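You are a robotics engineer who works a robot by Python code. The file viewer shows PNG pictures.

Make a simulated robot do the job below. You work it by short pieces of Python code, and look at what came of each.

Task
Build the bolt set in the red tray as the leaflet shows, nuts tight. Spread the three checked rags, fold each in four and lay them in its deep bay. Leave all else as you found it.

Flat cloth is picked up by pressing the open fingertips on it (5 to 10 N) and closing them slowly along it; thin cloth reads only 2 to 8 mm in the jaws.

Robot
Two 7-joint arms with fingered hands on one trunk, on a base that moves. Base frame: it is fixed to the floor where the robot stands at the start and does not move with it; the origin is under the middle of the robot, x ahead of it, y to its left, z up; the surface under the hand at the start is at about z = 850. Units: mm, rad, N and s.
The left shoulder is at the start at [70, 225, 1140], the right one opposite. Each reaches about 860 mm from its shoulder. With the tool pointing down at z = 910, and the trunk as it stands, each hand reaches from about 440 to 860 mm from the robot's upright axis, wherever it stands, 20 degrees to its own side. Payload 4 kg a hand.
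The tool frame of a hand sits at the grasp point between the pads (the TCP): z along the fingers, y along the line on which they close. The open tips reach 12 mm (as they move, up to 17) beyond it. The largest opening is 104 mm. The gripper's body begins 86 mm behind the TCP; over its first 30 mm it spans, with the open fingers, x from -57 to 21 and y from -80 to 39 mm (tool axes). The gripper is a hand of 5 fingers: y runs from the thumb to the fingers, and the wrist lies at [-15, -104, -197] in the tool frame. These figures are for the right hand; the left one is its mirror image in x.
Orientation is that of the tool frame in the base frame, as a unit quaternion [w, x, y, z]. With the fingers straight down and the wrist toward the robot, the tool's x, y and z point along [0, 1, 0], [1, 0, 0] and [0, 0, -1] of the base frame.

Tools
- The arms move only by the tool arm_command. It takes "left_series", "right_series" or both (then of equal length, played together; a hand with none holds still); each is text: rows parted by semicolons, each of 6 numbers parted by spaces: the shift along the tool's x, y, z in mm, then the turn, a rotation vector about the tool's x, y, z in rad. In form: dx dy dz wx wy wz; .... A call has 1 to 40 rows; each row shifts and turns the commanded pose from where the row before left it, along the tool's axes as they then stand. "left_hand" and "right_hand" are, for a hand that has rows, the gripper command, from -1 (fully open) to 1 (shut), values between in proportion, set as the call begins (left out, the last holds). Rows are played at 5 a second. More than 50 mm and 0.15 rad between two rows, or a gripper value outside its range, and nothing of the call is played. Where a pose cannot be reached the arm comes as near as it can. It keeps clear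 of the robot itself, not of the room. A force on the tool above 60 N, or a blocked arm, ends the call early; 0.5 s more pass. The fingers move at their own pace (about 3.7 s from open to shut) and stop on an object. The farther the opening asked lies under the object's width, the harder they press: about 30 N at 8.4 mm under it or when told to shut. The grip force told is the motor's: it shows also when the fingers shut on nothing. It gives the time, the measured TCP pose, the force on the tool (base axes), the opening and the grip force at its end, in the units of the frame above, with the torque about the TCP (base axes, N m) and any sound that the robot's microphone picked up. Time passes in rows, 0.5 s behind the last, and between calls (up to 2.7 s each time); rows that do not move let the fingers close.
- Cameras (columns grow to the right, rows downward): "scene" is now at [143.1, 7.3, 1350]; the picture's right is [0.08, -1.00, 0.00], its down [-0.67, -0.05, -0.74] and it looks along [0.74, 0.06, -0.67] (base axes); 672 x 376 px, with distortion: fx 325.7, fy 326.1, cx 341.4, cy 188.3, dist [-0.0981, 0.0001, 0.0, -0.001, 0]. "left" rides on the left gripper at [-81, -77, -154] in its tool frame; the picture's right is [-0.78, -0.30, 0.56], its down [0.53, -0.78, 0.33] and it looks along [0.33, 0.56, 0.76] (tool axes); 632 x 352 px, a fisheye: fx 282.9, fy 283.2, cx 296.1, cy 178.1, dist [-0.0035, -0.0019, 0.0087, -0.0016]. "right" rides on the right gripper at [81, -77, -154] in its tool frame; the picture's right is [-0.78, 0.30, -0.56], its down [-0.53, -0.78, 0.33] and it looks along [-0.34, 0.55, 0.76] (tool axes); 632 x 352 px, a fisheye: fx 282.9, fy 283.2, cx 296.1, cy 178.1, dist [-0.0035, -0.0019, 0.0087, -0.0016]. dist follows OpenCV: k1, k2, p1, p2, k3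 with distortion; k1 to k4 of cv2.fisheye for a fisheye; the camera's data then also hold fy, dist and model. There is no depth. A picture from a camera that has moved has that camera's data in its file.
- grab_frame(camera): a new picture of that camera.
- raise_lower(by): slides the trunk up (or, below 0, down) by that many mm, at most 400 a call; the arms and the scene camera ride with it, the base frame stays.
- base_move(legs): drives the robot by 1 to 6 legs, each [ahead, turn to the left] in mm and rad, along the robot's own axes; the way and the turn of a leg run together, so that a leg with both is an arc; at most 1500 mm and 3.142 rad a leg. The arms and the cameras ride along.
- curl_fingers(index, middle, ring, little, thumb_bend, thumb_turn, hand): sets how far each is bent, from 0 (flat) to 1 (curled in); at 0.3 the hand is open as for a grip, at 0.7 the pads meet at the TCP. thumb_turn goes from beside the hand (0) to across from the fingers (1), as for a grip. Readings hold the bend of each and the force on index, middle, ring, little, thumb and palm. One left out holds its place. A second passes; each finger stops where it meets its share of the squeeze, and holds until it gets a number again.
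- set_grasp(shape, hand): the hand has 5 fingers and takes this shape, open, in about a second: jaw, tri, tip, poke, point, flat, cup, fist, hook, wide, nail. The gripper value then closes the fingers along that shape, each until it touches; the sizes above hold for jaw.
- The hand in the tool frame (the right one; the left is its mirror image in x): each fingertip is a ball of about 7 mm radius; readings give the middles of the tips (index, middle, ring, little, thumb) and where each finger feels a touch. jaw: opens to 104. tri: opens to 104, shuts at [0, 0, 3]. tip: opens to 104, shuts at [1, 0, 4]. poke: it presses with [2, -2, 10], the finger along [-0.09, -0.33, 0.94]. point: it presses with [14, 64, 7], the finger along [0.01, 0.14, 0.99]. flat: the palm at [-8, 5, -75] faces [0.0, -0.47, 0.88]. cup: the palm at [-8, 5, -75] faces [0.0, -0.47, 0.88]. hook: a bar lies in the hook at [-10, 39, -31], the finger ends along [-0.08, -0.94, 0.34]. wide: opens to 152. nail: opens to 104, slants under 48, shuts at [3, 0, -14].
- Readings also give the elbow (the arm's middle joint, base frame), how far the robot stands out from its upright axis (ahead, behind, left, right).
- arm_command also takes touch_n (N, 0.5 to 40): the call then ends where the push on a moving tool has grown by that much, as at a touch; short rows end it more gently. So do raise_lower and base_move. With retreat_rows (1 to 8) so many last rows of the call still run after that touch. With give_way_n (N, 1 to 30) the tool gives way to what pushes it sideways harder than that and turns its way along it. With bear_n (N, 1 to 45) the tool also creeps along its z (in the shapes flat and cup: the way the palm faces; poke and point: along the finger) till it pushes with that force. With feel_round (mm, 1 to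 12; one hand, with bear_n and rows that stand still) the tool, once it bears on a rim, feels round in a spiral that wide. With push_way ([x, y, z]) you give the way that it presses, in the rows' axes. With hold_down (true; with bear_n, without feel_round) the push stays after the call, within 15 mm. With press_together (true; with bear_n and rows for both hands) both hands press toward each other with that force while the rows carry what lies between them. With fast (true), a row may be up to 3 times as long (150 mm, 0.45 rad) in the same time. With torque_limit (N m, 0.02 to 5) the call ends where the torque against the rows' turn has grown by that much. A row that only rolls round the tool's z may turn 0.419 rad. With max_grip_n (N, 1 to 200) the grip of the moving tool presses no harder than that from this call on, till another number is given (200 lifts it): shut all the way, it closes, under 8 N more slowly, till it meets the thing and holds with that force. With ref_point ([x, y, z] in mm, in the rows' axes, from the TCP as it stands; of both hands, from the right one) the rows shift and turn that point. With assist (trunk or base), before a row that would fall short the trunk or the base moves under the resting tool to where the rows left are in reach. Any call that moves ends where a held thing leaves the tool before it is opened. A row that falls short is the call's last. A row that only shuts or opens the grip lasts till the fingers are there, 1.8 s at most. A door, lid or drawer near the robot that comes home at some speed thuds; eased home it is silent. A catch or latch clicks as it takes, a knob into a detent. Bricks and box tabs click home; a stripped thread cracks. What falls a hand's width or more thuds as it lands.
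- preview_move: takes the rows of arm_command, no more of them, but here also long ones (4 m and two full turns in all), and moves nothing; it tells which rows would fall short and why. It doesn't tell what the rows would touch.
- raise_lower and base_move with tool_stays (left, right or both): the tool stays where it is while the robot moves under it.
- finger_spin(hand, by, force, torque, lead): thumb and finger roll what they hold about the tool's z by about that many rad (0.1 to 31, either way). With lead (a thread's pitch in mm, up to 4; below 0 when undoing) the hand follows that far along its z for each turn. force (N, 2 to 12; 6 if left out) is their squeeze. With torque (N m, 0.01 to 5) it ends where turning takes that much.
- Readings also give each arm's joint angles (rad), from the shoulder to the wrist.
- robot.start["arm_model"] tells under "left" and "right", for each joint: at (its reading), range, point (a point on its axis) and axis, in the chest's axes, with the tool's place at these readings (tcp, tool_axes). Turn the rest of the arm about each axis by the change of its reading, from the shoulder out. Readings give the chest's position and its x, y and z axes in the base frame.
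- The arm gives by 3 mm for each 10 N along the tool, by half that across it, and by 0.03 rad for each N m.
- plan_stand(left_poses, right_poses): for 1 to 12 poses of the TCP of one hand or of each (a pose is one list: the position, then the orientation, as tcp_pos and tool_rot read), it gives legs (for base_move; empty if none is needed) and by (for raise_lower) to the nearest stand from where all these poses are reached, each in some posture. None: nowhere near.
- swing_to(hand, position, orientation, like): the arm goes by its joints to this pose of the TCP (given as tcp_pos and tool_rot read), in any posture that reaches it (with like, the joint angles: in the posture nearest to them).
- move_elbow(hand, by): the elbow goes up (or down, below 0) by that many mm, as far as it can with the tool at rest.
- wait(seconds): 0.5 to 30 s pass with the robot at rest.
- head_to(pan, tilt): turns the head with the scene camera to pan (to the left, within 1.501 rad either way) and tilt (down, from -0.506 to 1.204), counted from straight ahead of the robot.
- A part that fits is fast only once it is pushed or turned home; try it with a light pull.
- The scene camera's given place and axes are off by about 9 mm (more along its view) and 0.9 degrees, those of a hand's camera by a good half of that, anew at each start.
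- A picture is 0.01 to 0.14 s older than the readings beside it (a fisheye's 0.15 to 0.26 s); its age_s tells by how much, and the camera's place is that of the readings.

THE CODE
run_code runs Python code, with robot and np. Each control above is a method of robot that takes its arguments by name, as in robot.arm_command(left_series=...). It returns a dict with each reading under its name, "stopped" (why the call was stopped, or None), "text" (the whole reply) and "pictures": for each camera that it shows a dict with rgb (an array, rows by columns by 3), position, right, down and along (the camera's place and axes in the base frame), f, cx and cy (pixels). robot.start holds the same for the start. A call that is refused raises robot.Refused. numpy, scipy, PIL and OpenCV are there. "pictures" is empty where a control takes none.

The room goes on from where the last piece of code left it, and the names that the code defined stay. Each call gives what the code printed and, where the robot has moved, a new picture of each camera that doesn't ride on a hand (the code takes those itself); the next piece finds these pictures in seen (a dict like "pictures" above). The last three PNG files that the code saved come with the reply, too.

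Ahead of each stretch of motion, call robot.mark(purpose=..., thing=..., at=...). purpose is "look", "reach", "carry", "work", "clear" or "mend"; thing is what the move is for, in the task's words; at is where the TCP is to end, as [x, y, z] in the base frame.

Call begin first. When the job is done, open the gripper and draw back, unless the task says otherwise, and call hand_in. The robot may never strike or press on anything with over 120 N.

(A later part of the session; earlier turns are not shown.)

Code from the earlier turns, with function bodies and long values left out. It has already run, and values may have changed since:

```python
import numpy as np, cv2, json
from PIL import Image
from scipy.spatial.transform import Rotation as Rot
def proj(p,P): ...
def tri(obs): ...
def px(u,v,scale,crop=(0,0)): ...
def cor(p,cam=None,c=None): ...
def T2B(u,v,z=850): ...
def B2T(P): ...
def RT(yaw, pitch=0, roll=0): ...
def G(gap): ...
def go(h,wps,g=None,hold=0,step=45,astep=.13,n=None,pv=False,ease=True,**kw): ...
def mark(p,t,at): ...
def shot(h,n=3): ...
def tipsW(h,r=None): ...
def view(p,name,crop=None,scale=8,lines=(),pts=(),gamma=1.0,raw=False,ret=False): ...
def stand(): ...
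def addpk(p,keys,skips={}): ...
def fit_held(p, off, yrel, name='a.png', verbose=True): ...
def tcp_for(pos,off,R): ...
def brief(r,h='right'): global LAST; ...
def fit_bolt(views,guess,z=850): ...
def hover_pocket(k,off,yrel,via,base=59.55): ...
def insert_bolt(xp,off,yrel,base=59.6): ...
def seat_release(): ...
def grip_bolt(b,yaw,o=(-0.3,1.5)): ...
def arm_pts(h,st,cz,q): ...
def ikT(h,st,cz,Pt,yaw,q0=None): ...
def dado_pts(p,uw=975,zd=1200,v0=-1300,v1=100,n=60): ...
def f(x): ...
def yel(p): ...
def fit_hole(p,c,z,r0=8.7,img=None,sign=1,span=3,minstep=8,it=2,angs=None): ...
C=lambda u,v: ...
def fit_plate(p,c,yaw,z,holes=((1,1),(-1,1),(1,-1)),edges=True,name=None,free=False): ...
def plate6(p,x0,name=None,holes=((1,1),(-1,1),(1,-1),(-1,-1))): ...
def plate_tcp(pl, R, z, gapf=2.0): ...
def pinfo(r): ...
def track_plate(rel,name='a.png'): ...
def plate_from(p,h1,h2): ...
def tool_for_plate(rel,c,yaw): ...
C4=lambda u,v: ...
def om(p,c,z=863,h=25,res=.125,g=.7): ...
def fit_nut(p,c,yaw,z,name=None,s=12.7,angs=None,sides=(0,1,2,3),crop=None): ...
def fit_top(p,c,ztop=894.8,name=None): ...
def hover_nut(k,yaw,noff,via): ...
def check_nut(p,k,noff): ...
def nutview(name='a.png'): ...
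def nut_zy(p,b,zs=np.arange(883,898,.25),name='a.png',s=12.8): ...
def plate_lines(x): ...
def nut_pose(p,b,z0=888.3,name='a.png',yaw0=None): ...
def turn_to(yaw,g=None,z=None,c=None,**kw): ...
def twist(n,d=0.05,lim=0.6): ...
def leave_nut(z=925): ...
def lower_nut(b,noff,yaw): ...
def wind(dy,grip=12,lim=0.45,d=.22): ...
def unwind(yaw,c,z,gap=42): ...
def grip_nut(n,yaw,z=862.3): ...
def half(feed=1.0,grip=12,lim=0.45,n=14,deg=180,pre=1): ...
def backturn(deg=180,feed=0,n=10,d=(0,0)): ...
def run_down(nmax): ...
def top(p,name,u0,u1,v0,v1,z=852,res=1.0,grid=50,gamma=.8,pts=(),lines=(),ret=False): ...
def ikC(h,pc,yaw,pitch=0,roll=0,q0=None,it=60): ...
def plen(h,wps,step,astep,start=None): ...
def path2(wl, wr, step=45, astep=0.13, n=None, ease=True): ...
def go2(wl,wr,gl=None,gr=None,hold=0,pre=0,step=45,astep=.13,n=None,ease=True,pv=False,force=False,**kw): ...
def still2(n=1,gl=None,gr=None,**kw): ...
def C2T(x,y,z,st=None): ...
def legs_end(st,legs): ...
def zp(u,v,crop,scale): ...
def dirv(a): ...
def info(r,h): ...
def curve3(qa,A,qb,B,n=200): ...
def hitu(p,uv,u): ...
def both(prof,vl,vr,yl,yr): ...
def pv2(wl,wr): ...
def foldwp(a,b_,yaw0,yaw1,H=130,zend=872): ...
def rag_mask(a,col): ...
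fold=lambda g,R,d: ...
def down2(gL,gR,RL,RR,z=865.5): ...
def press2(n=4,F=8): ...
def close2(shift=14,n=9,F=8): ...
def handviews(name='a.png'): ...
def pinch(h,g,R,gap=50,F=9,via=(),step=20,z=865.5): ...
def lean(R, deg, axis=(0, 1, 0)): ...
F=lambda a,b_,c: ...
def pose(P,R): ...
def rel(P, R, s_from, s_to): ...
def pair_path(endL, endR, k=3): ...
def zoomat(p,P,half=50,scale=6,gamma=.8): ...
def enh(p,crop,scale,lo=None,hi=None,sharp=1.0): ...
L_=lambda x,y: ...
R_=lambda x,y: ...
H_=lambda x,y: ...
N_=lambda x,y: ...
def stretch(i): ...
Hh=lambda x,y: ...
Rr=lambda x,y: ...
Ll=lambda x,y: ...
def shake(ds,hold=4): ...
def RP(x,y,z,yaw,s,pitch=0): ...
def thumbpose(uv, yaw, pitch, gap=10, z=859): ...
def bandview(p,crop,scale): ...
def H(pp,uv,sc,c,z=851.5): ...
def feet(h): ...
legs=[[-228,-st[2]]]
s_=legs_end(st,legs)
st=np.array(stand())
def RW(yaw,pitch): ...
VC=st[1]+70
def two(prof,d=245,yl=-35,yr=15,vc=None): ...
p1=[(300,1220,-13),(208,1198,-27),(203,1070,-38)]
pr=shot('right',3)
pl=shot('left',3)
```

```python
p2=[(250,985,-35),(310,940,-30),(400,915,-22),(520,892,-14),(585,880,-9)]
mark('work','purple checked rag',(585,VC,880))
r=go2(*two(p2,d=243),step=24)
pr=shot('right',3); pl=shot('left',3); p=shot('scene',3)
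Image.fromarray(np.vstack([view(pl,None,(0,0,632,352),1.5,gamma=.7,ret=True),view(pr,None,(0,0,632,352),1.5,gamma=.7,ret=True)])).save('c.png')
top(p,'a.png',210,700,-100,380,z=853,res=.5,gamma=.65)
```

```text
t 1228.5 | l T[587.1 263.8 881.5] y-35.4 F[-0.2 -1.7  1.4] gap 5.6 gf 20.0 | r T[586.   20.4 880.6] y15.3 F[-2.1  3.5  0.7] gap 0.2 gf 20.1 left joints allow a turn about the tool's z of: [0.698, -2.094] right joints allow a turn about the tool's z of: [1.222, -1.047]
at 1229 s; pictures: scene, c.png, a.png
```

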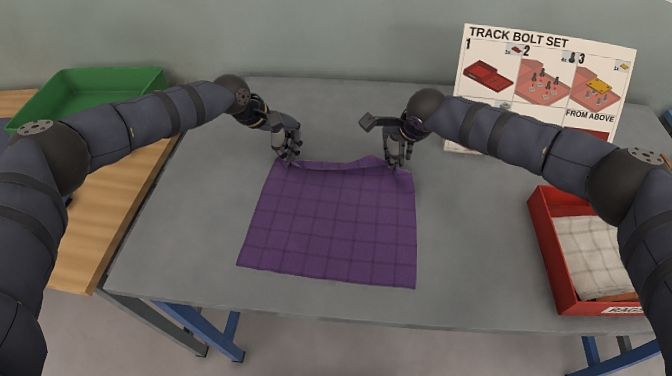

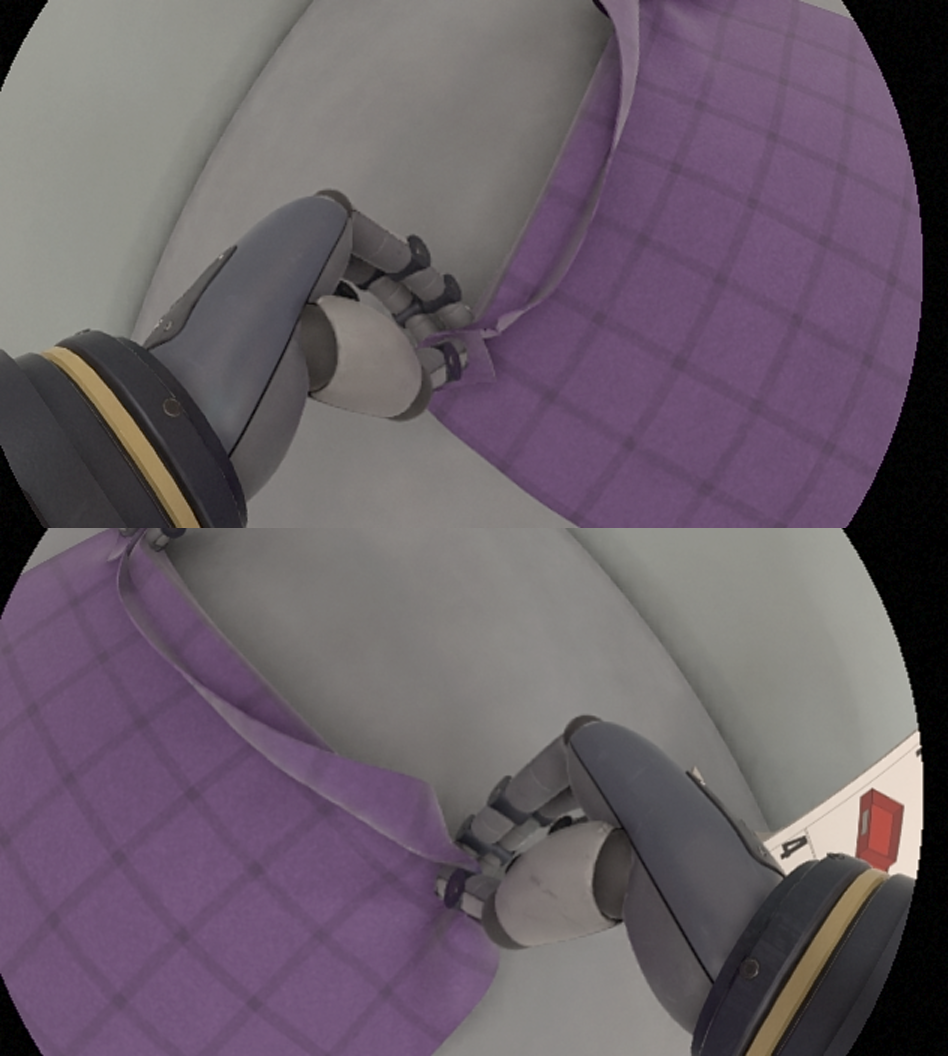

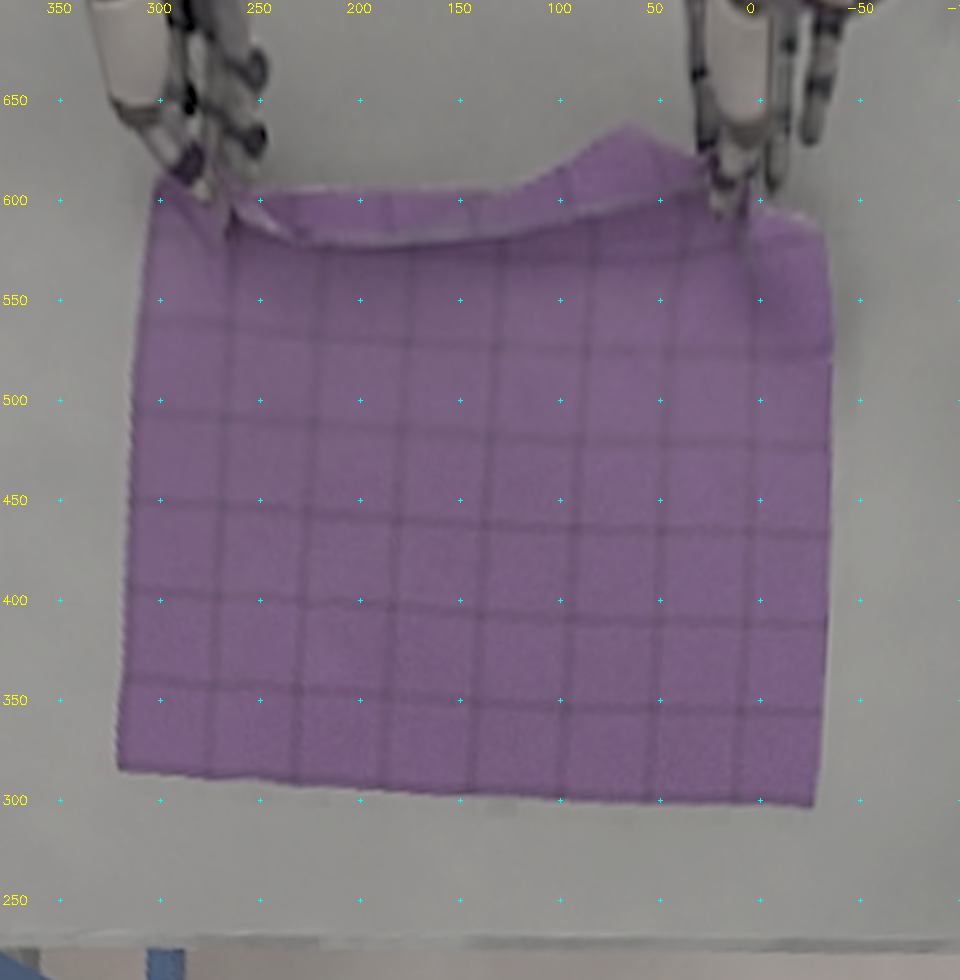

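```python
mark('clear','purple checked rag',(590,VC,905))
r=go2([((590,266,872),RW(-35,-5))],[((582,21,871),RW(5,-3))],n=2)
r=go2([((596,270,876),RW(-35,-3)),((600,272,912),RW(-30,0))],[((592,16,872),RW(0,0)),((592,15,912),RW(0,0))],gl=G(30),gr=G(44),pre=5,step=12)
pr=shot('right',3); pl=shot('left',3); p=shot('scene',3)
Image.fromarray(np.hstack([enh(pl,(230,90,470,330),3),enh(pr,(150,90,390,330),3)])).save('c.png')
top(p,'a.png',250,720,-100,380,z=853,res=.5,gamma=.65)
```

```text
t 1229.5 | l T[590.2 265.8 872.3] y-35.1 F[-0.1 -0.8  2. ] gap 5.6 gf 20.3 | r T[582.1  21.2 871. ] y5.2 F[1.5 4.2 1.7] gap 0.2 gf 19.9 left joints allow a turn about the tool's z of: [0.698, 0.0] right joints allow a turn about the tool's z of: [1.222, -1.396]
t 1233.0 | l T[599.7 272.7 911.8] y-29.8 F[-1.2  0.6  0.8] gap 29.6 gf 0.0 | r T[592.4  14.1 912. ] y-0.3 F[ 0.4  3.4 -0.4] gap 44.4 gf 0.1 left joints allow a turn about the tool's z of: [0.0, 0.0] right joints allow a turn about the tool's z of: [1.222, -1.571]
at 1233 s; pictures: scene, c.png, a.png
```

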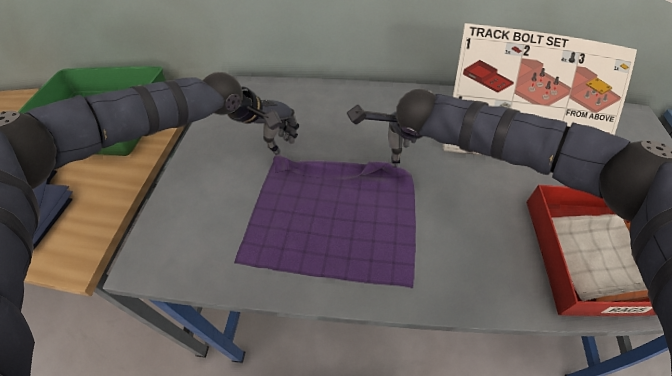

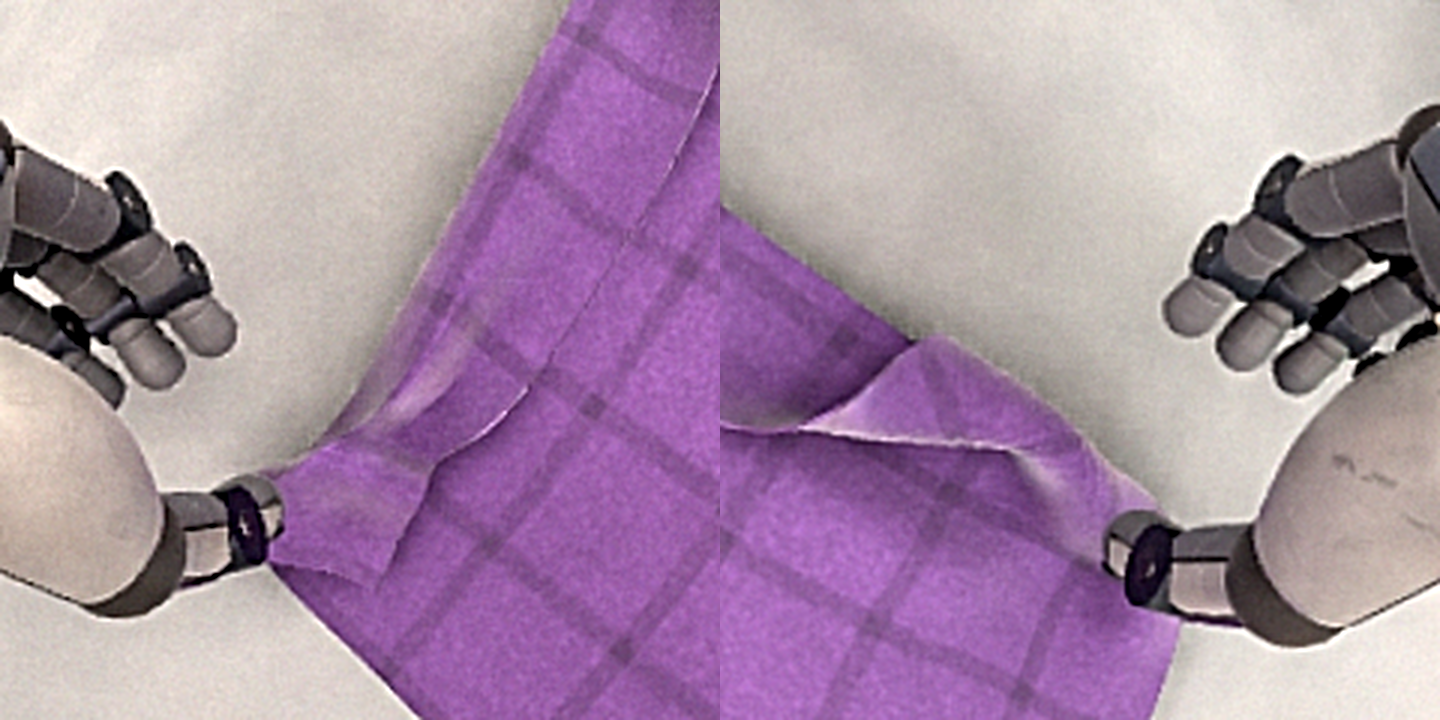

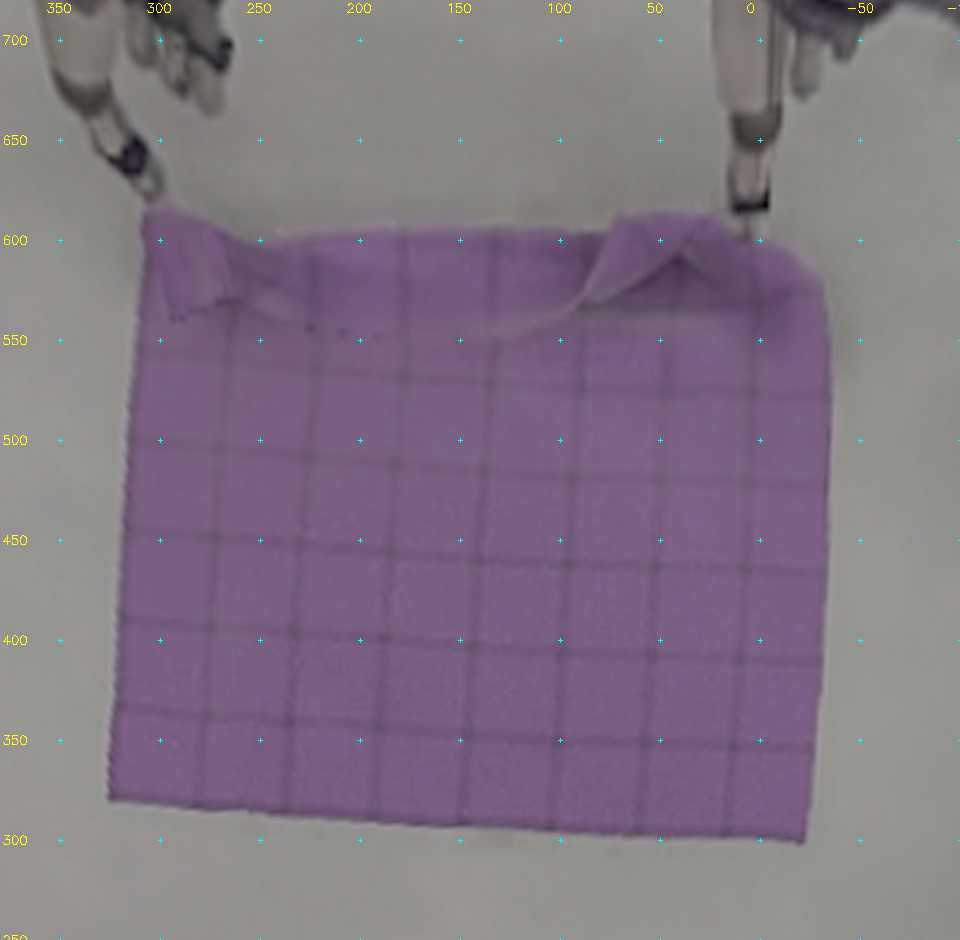

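```python
p=shot('scene',8); pl=shot('left',6); pr=shot('right',6)
Image.fromarray(enh(p,(255,140,435,200),7)).save('a.png')
Image.fromarray(enh(pl,(290,170,440,310),7)).save('b.png')
Image.fromarray(enh(pr,(160,180,330,330),7)).save('c.png')
print(B2T(pl['position']),B2T(pr['position']),B2T(p['position']))
```

```text
[ 492.01  241.28 1065.  ] [ 515.36   95.3  1066.3 ] [  59.94   78.84 1456.2 ]
at 1233 s; pictures: a.png, b.png, c.png
```

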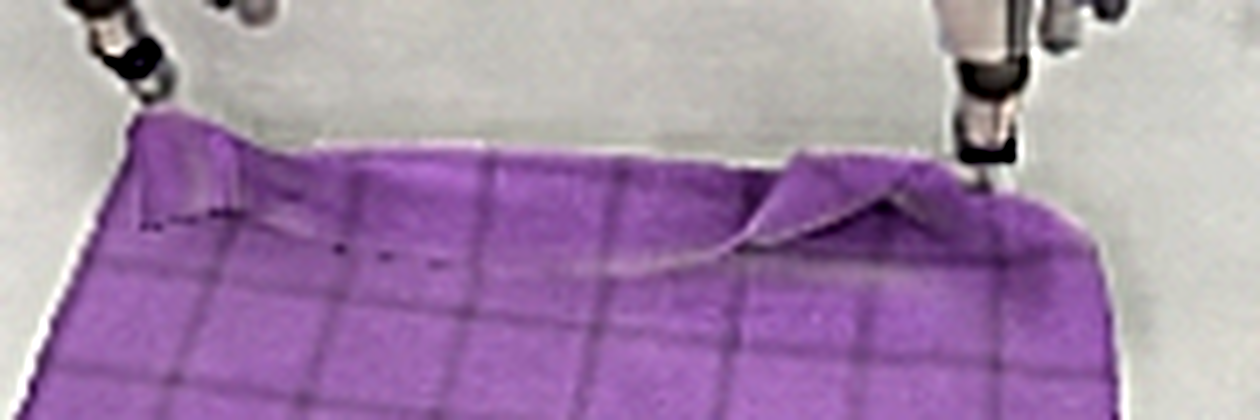

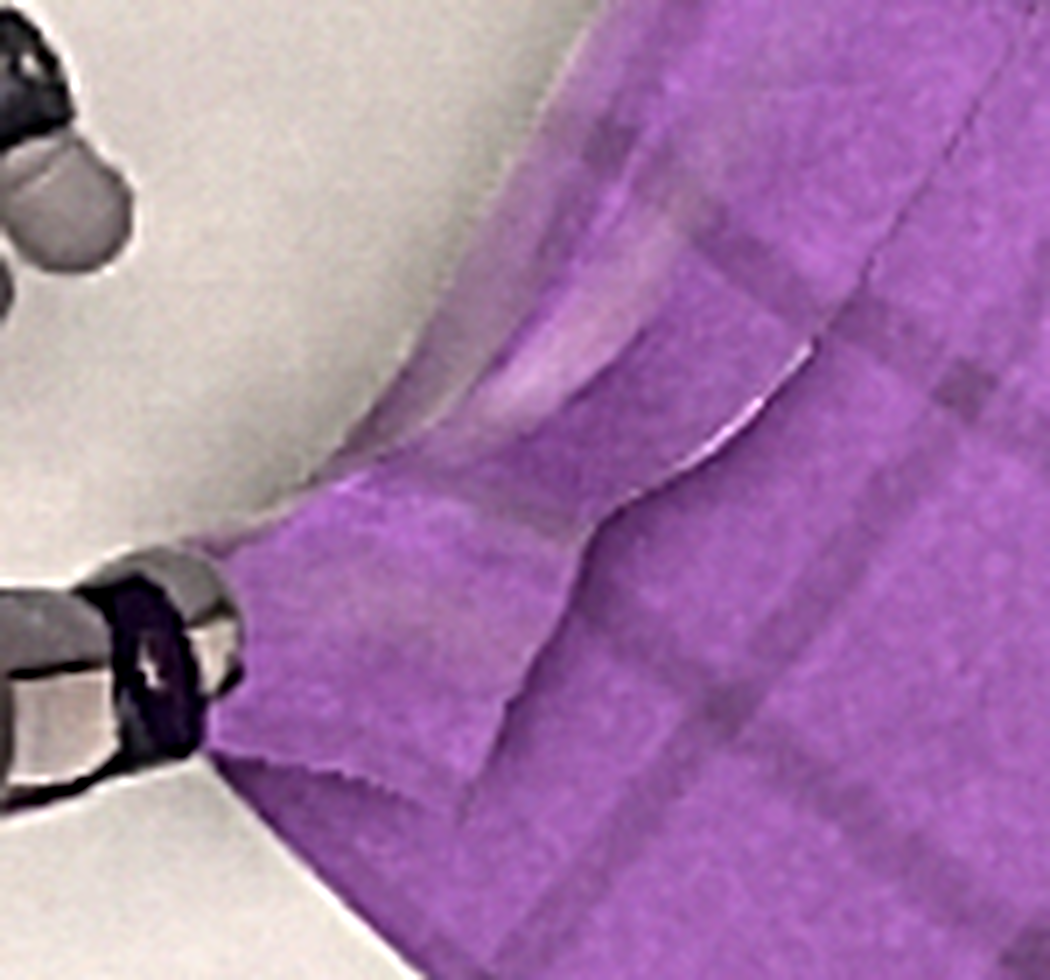

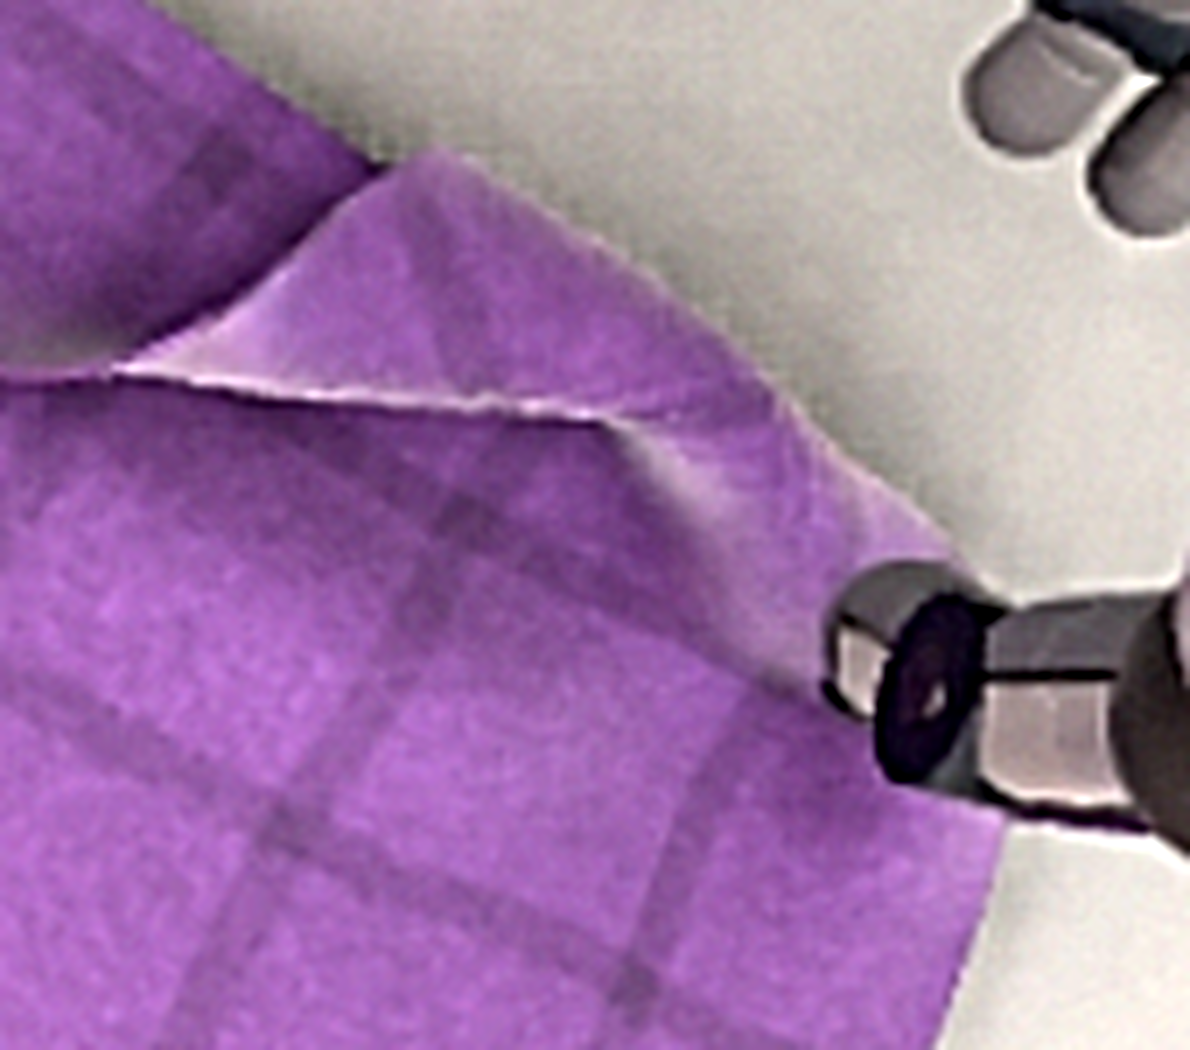

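```python
cs=(255,140,435,200); cl=(290,170,440,310); cr=(160,180,330,330)
for k,(a,b) in dict(peak=((238,210),(590,530)),tip=((140,230),(460,822)),hem2=((345,247),(835,325)),ref=((205,268),(722,708))).items():
    X,e=tri([(cor(p),px(*a,7,cs)),(cor(pl),px(*b,7,cl))]); print(k,np.round(B2T(X),1),e)
for k,(a,b) in dict(apex=((888,200),(605,420)),top=((798,153),(435,150)),twist=((735,243),(115,370)),ref=((868,342),(280,840)),ref2=((998,358),(635,985))).items():
    X,e=tri([(cor(p),px(*a,7,cs)),(cor(pr),px(*b,7,cr))]); print(k,np.round(B2T(X),1),e)
a=top(pr,None,500,660,-70,130,z=852,res=.3,grid=20,gamma=.6,ret=True); b=top(p,None,500,660,-70,130,z=852,res=.3,grid=20,gamma=.6,ret=True)
c=top(pl,None,500,660,-70,130,z=852,res=.3,grid=20,gamma=.6,ret=True); d=top(pl,None,500,660,130,330,z=852,res=.3,grid=20,gamma=.6,ret=True)
Image.fromarray(np.vstack([np.hstack([a,b]),np.hstack([d,c])])).save('a.png')
```

```text
peak [564.4 258.6 861.4] [array([ 0.8, -0.3]), array([-0.4,  2.4])]
tip [562.  295.5 849.8] [array([ 0.3, -0. ]), array([-0.3,  0.7])]
hem2 [555.7 222.9 854.4] [array([-0.,  0.]), array([-0. , -0.1])]
ref [541.6 266.6 856.5] [array([ 0.6, -0.1]), array([-0.5,  1.8])]
apex [579.   39.1 869.9] [array([ 0.8, -0.4]), array([-2.7,  0. ])]
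top [594.6  69.6 873.4] [array([ 0.9, -0.4]), array([-3.2, -0.5])]
twist [559.4  88.3 864.9] [array([ 1.2, -0.1]), array([-3.8, -1.5])]
ref [525.7  47.  857.2] [array([-0.6,  0.2]), array([1.8, 0.3])]
ref2 [526.5   3.  852.7] [array([-0.,  0.]), array([ 0.1, -0. ])]
at 1233 s; pictures: a.png
```

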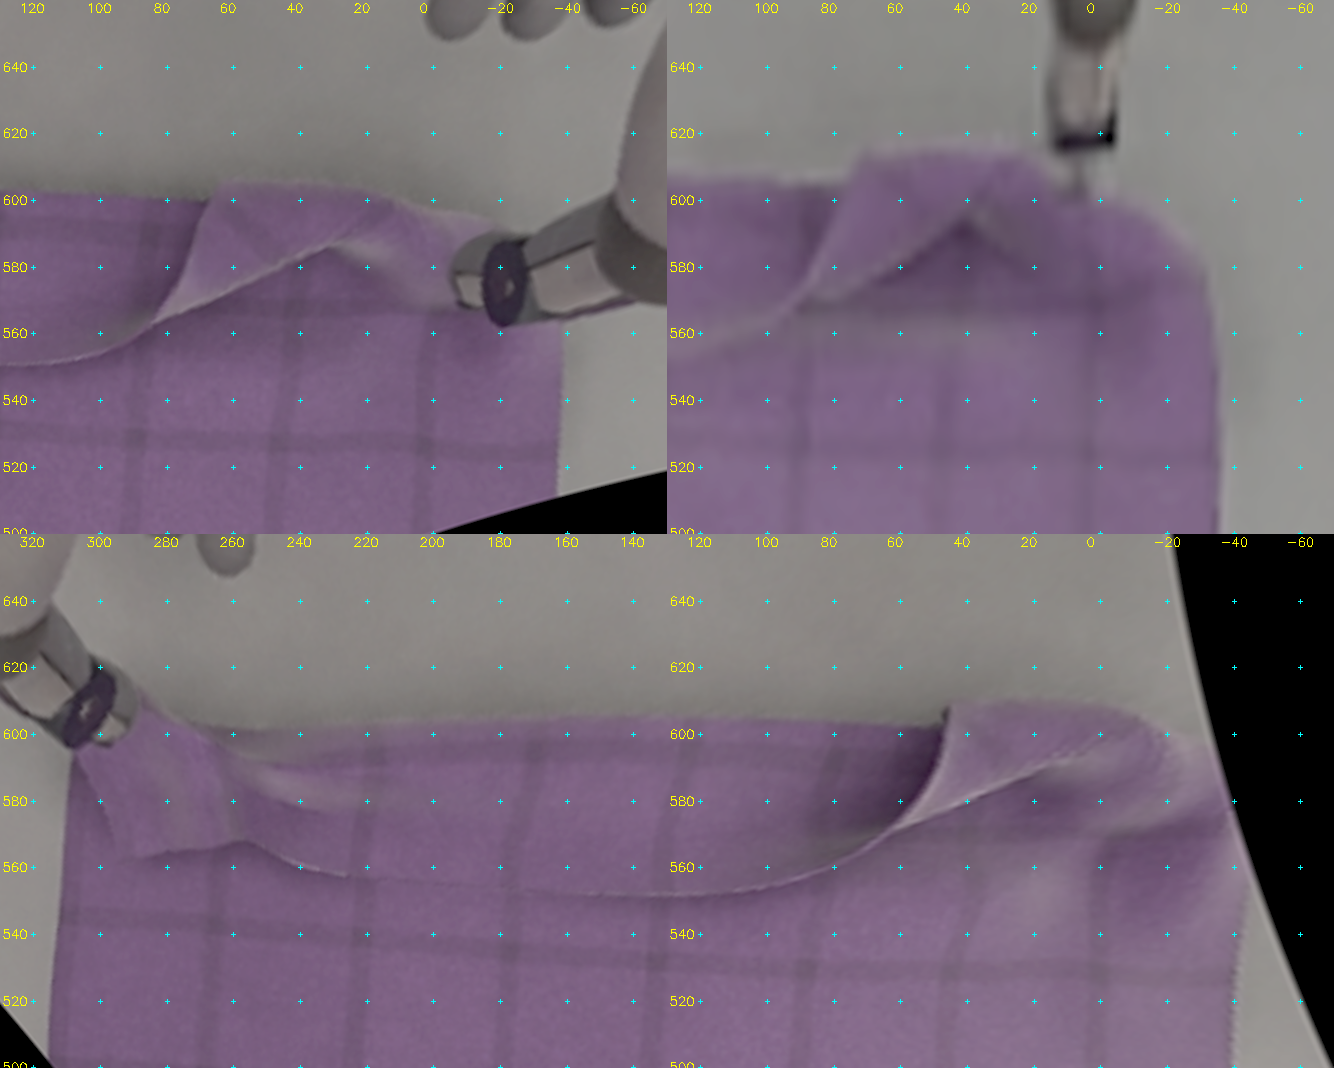

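```python
def thumbpose(uv,yaw,pitch,gap=10,z=859):
    R=RT(yaw,pitch); P=T2B(uv[0],uv[1],z)-R@np.array([0,-(gap/2+7.5),2.9]); return (B2T(P),R)
Rp=RT(15,1)
wl=[thumbpose((545,265),-10,15,46,900),thumbpose((535,257),0,24,46,875),thumbpose((538,257),0,24,46,861.5)]
wr=[((520,40,905),Rp),((492,50,880),Rp),((492,50,862.5),Rp)]
sL=[thumbpose((655,262),0,24,46,862)]
print(go2(wl+sL,wr+wr[-1:],pv=True))
mark('work','purple checked rag',tuple(sL[0][0]))
r=go2(wl,wr,gl=G(46),gr=G(44),step=25)
print(np.round([B2T(x) for x in tipsW('left')],1).tolist())
pl=shot('left',3); Image.fromarray(enh(pl,(220,120,420,320),5)).save('b.png')
```

```text
True
t 1234.8 | l T[564.3 256.7 876. ] y0.1 F[-1.9 -0.3  0.9] gap 44.4 gf 0.0 | r T[491.4  49.7 863. ] y15.2 F[1.2 1.2 2.6] gap 44.7 gf 0.1 left joints allow a turn about the tool's z of: [5.934, -3.142] right joints allow a turn about the tool's z of: [2.094, -0.698]
[[593.3, 250.4, 884.7], [592.9, 267.8, 885.1], [592.9, 284.3, 888.2], [588.7, 298.2, 900.6], [537.4, 256.1, 861.2]]
at 1235 s; pictures: scene, b.png
```

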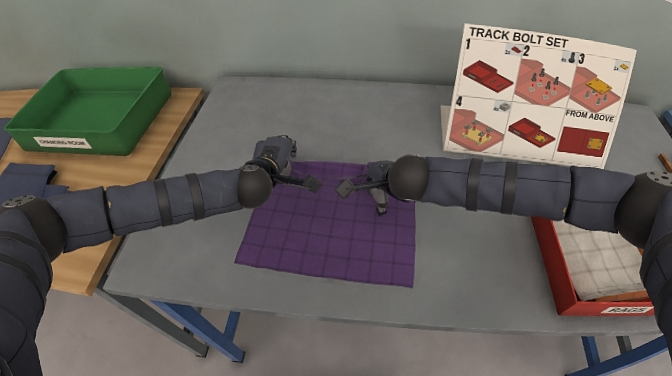

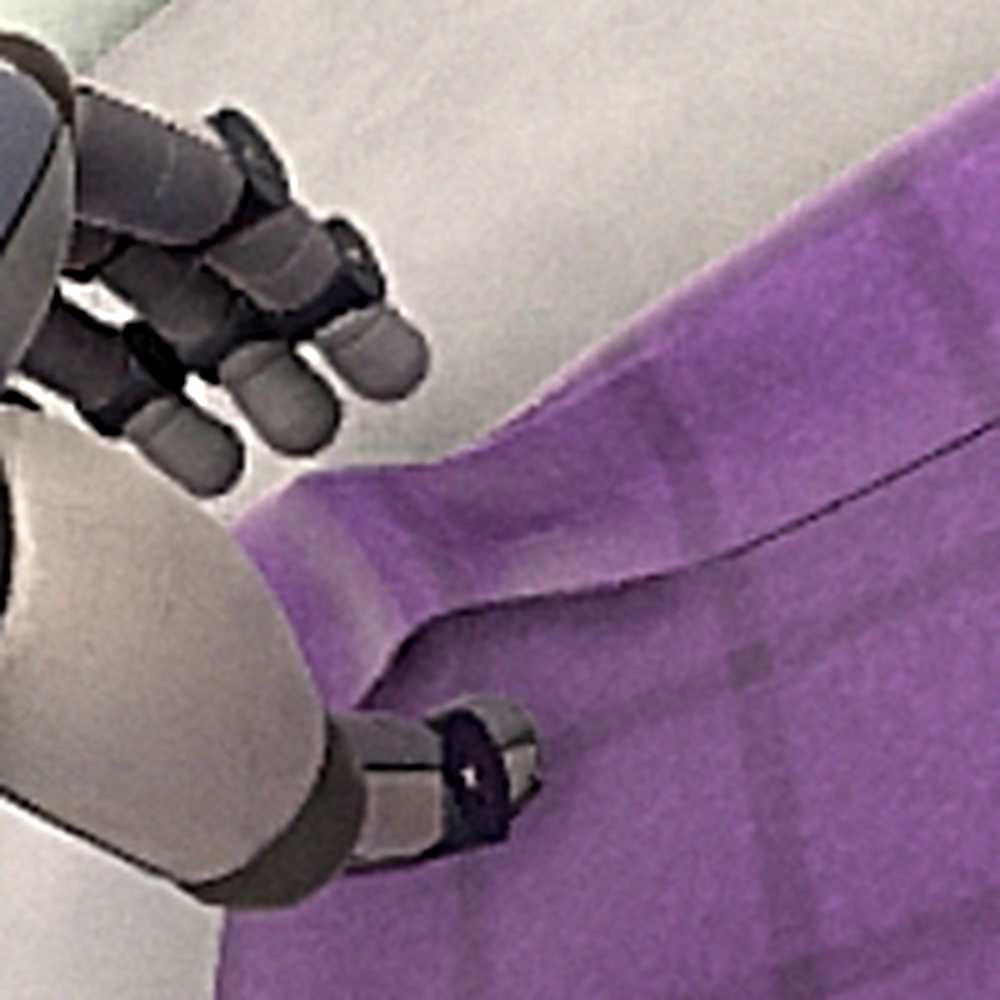

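```python
r=go2([thumbpose((545,257),0,24,46,860.8),thumbpose((600,258),0,24,46,861),thumbpose((655,262),0,24,46,862)],[((492,50,861.3),Rp)]*3,step=12)
pl=shot('left',3); p=shot('scene',3)
view(pl,'b.png',(200,40,600,340),2.8,gamma=.65)
top(p,'a.png',250,720,-100,380,z=853,res=.5,gamma=.65)
```

```text
t 1238.1 | l T[681.7 262.3 877.1] y0.2 F[-2.  -0.9  2.3] gap 46.1 gf 0.1 | r T[492.2  50.4 863.3] y14.9 F[0.7 1.6 6.5] gap 43.2 gf 0.1 left joints allow a turn about the tool's z of: [1.396, -1.571] right joints allow a turn about the tool's z of: [2.094, -0.698]
at 1238 s; pictures: scene, b.png, a.png
```

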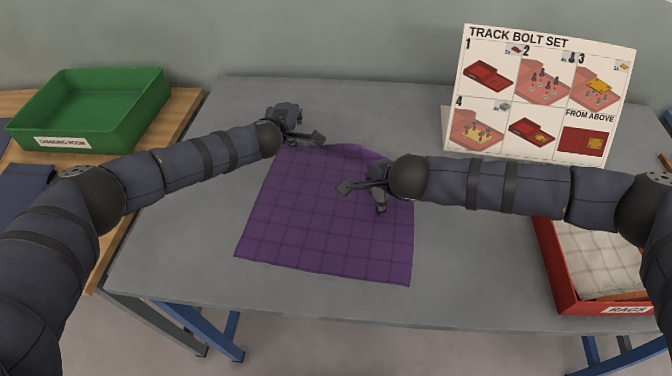

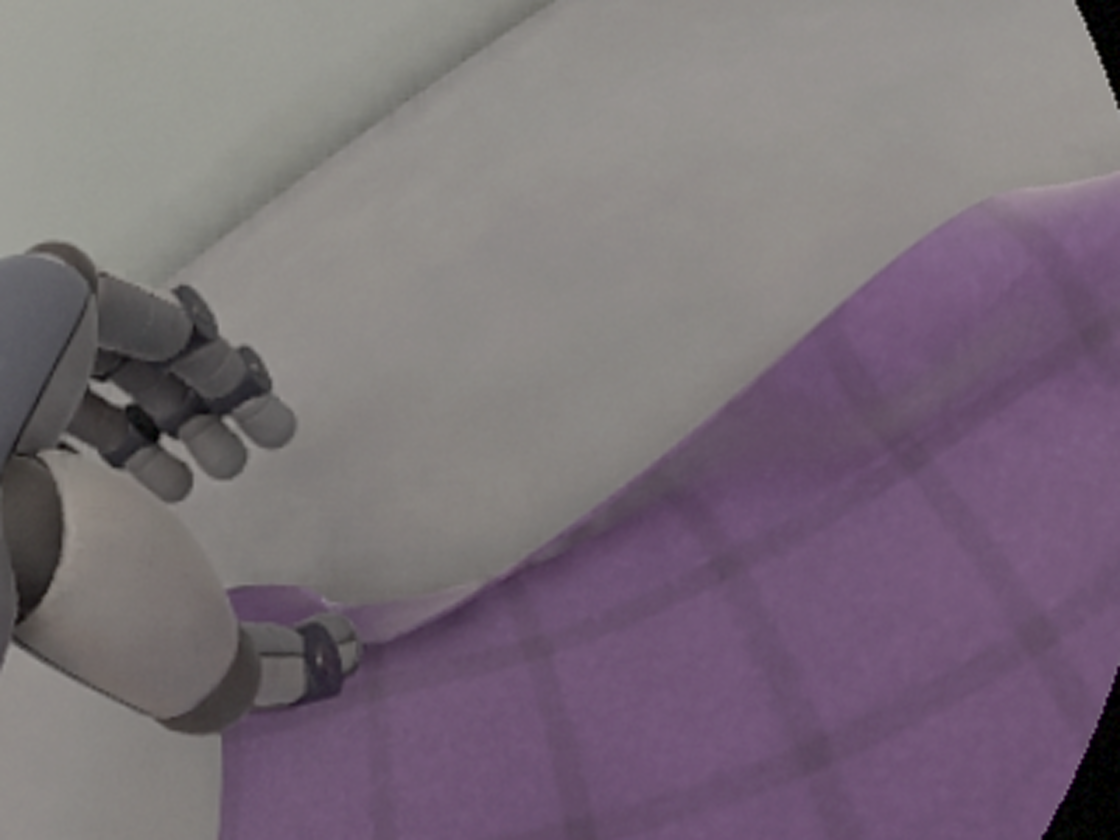

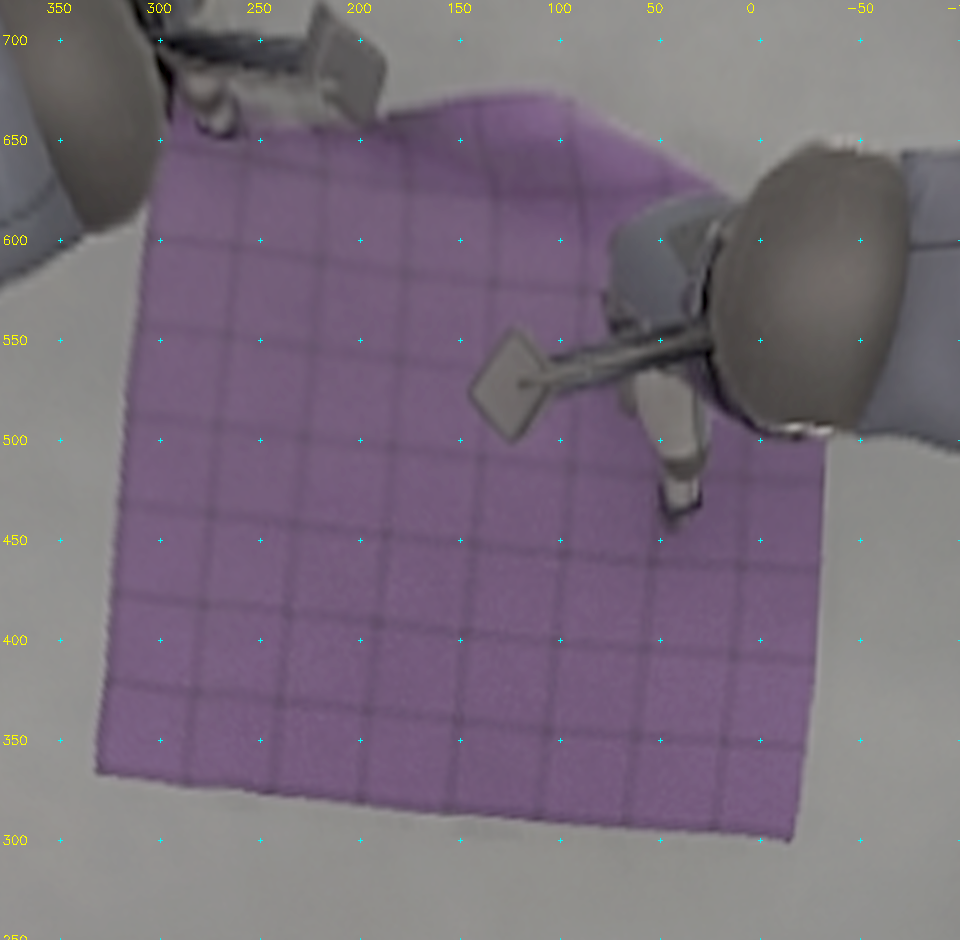

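```python
r=go('left',[thumbpose((685,270),0,25,46,863),thumbpose((702,275),0,26,46,872),thumbpose((690,280),0,24,46,910)],step=14)
pl=shot('left',3); p=shot('scene',3); pr=shot('right',3)
view(pl,'b.png',(200,40,600,340),2.8,gamma=.65)
view(pr,'c.png',(60,20,460,320),2.8,gamma=.65)
top(p,'a.png',250,720,-100,380,z=853,res=.5,gamma=.65)
```

```text
t 1240.2 | l T[717.  279.3 924.4] y-0.3 F[-1.2  0.1 -0.5] gap 45.6 gf 0.1 left joints allow a turn about the tool's z of: [1.047, -1.222]
at 1240 s; pictures: scene, b.png, c.png, a.png
```

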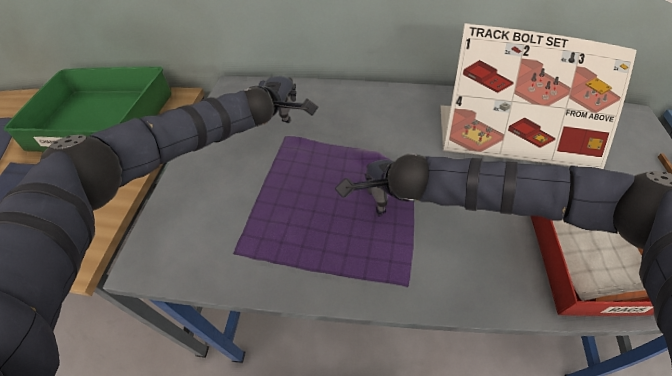

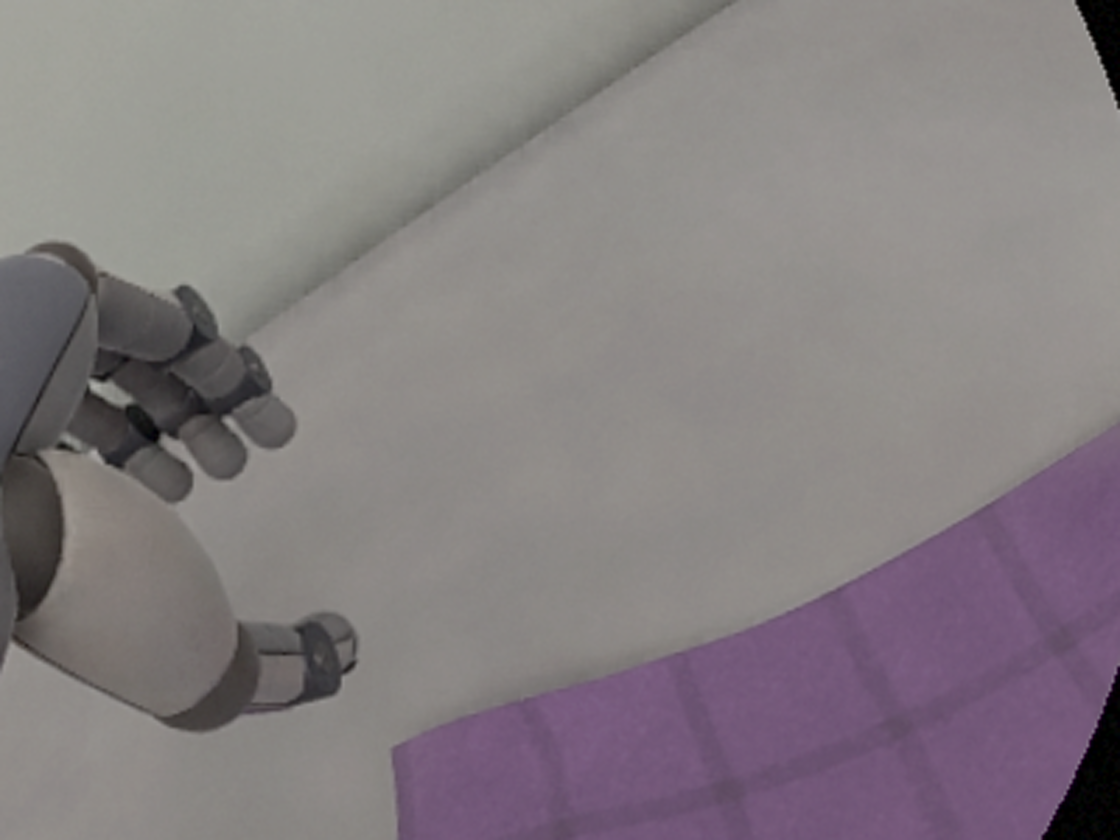

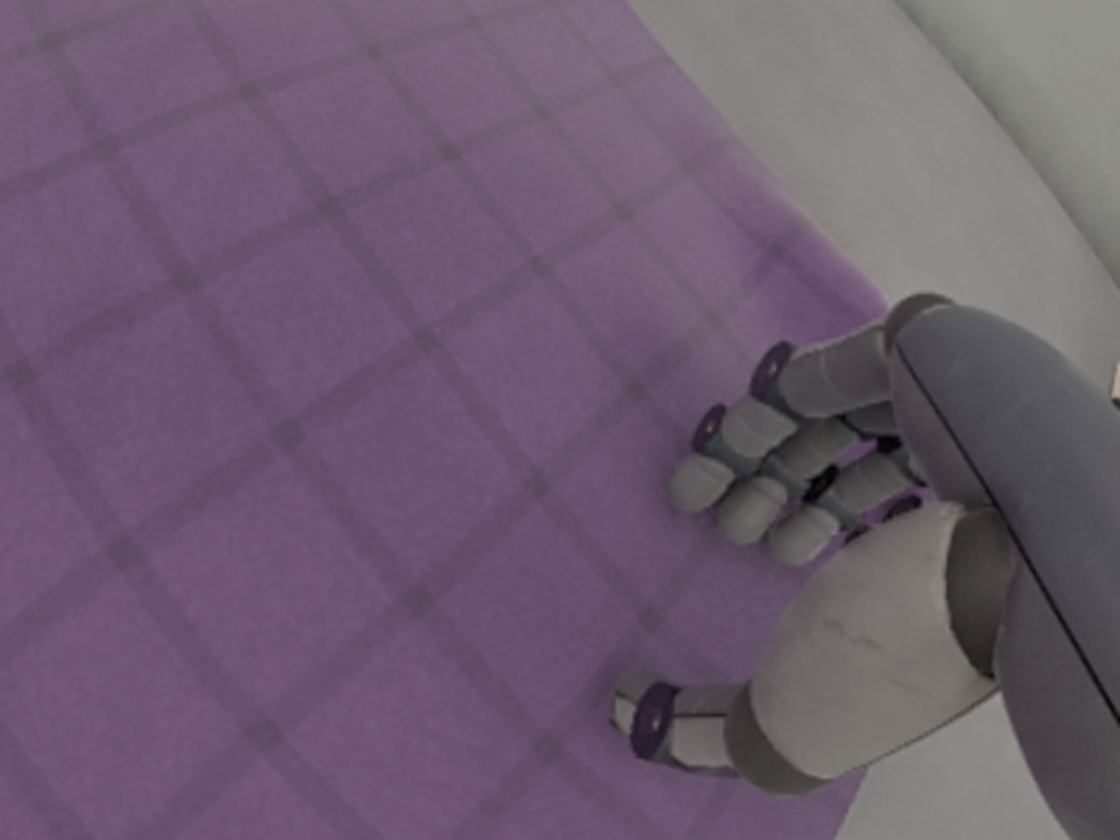

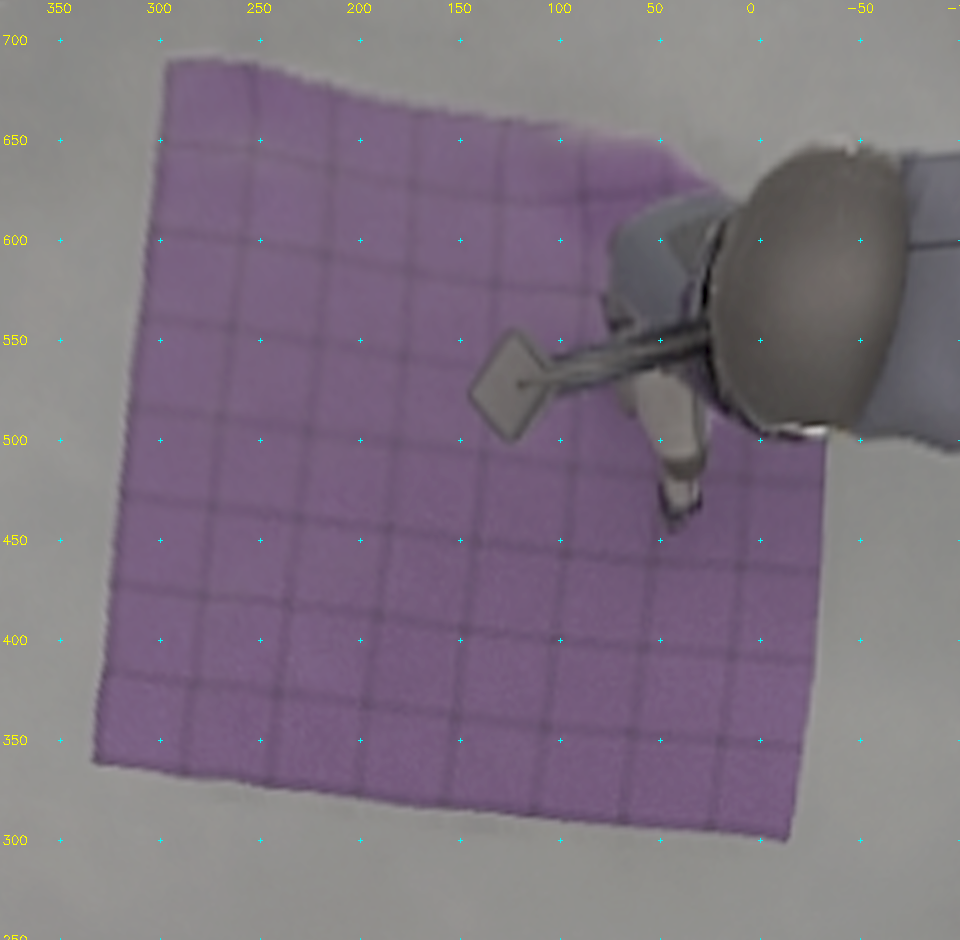

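```python
Lp=RT(-15,1)
wl=[((640,240,915),RT(-5,12)),((540,175,895),Lp),((520,160,872),Lp)]
wr=[((492,45,893),RT(20,4)),((520,-20,915),RT(40,15)),thumbpose((535,-75),50,25,46,885)]
mark('reach','purple checked rag',tuple(wr[-1][0]))
r=go2(wl,wr,step=28)
pl=shot('left',5); p=shot('scene',5); pr=shot('right',5)
Image.fromarray(enh(pr,(170,90,400,290),5)).save('c.png')
c=proj(pl,T2B(600,0,860)).astype(int); print(c)
cl=(c[0]-60,max(0,c[1]-50),c[0]+60,max(0,c[1]-50)+100); Image.fromarray(enh(pl,cl,8)).save('b.png')
a=top(pr,None,500,680,-80,120,z=852,res=.3,grid=20,gamma=.6,ret=True); b=top(p,None,500,680,-80,120,z=852,res=.3,grid=20,gamma=.6,ret=True)
Image.fromarray(np.hstack([a,b])).save('a.png'); print(B2T(pr['position']))
```

```text
t 1243.6 | l T[520.3 159.6 872.8] y-14.9 F[-1.1  0.4  1.9] gap 45.6 gf 0.0 | r T[552.  -55.3 897.7] y50.0 F[0.7 2.  0.5] gap 43.7 gf 0.0 left joints allow a turn about the tool's z of: [0.524, -2.443] right joints allow a turn about the tool's z of: [3.84, -5.061]
[383  36]
[ 401.91 -107.03 1004.  ]
at 1244 s; pictures: scene, c.png, b.png, a.png
```

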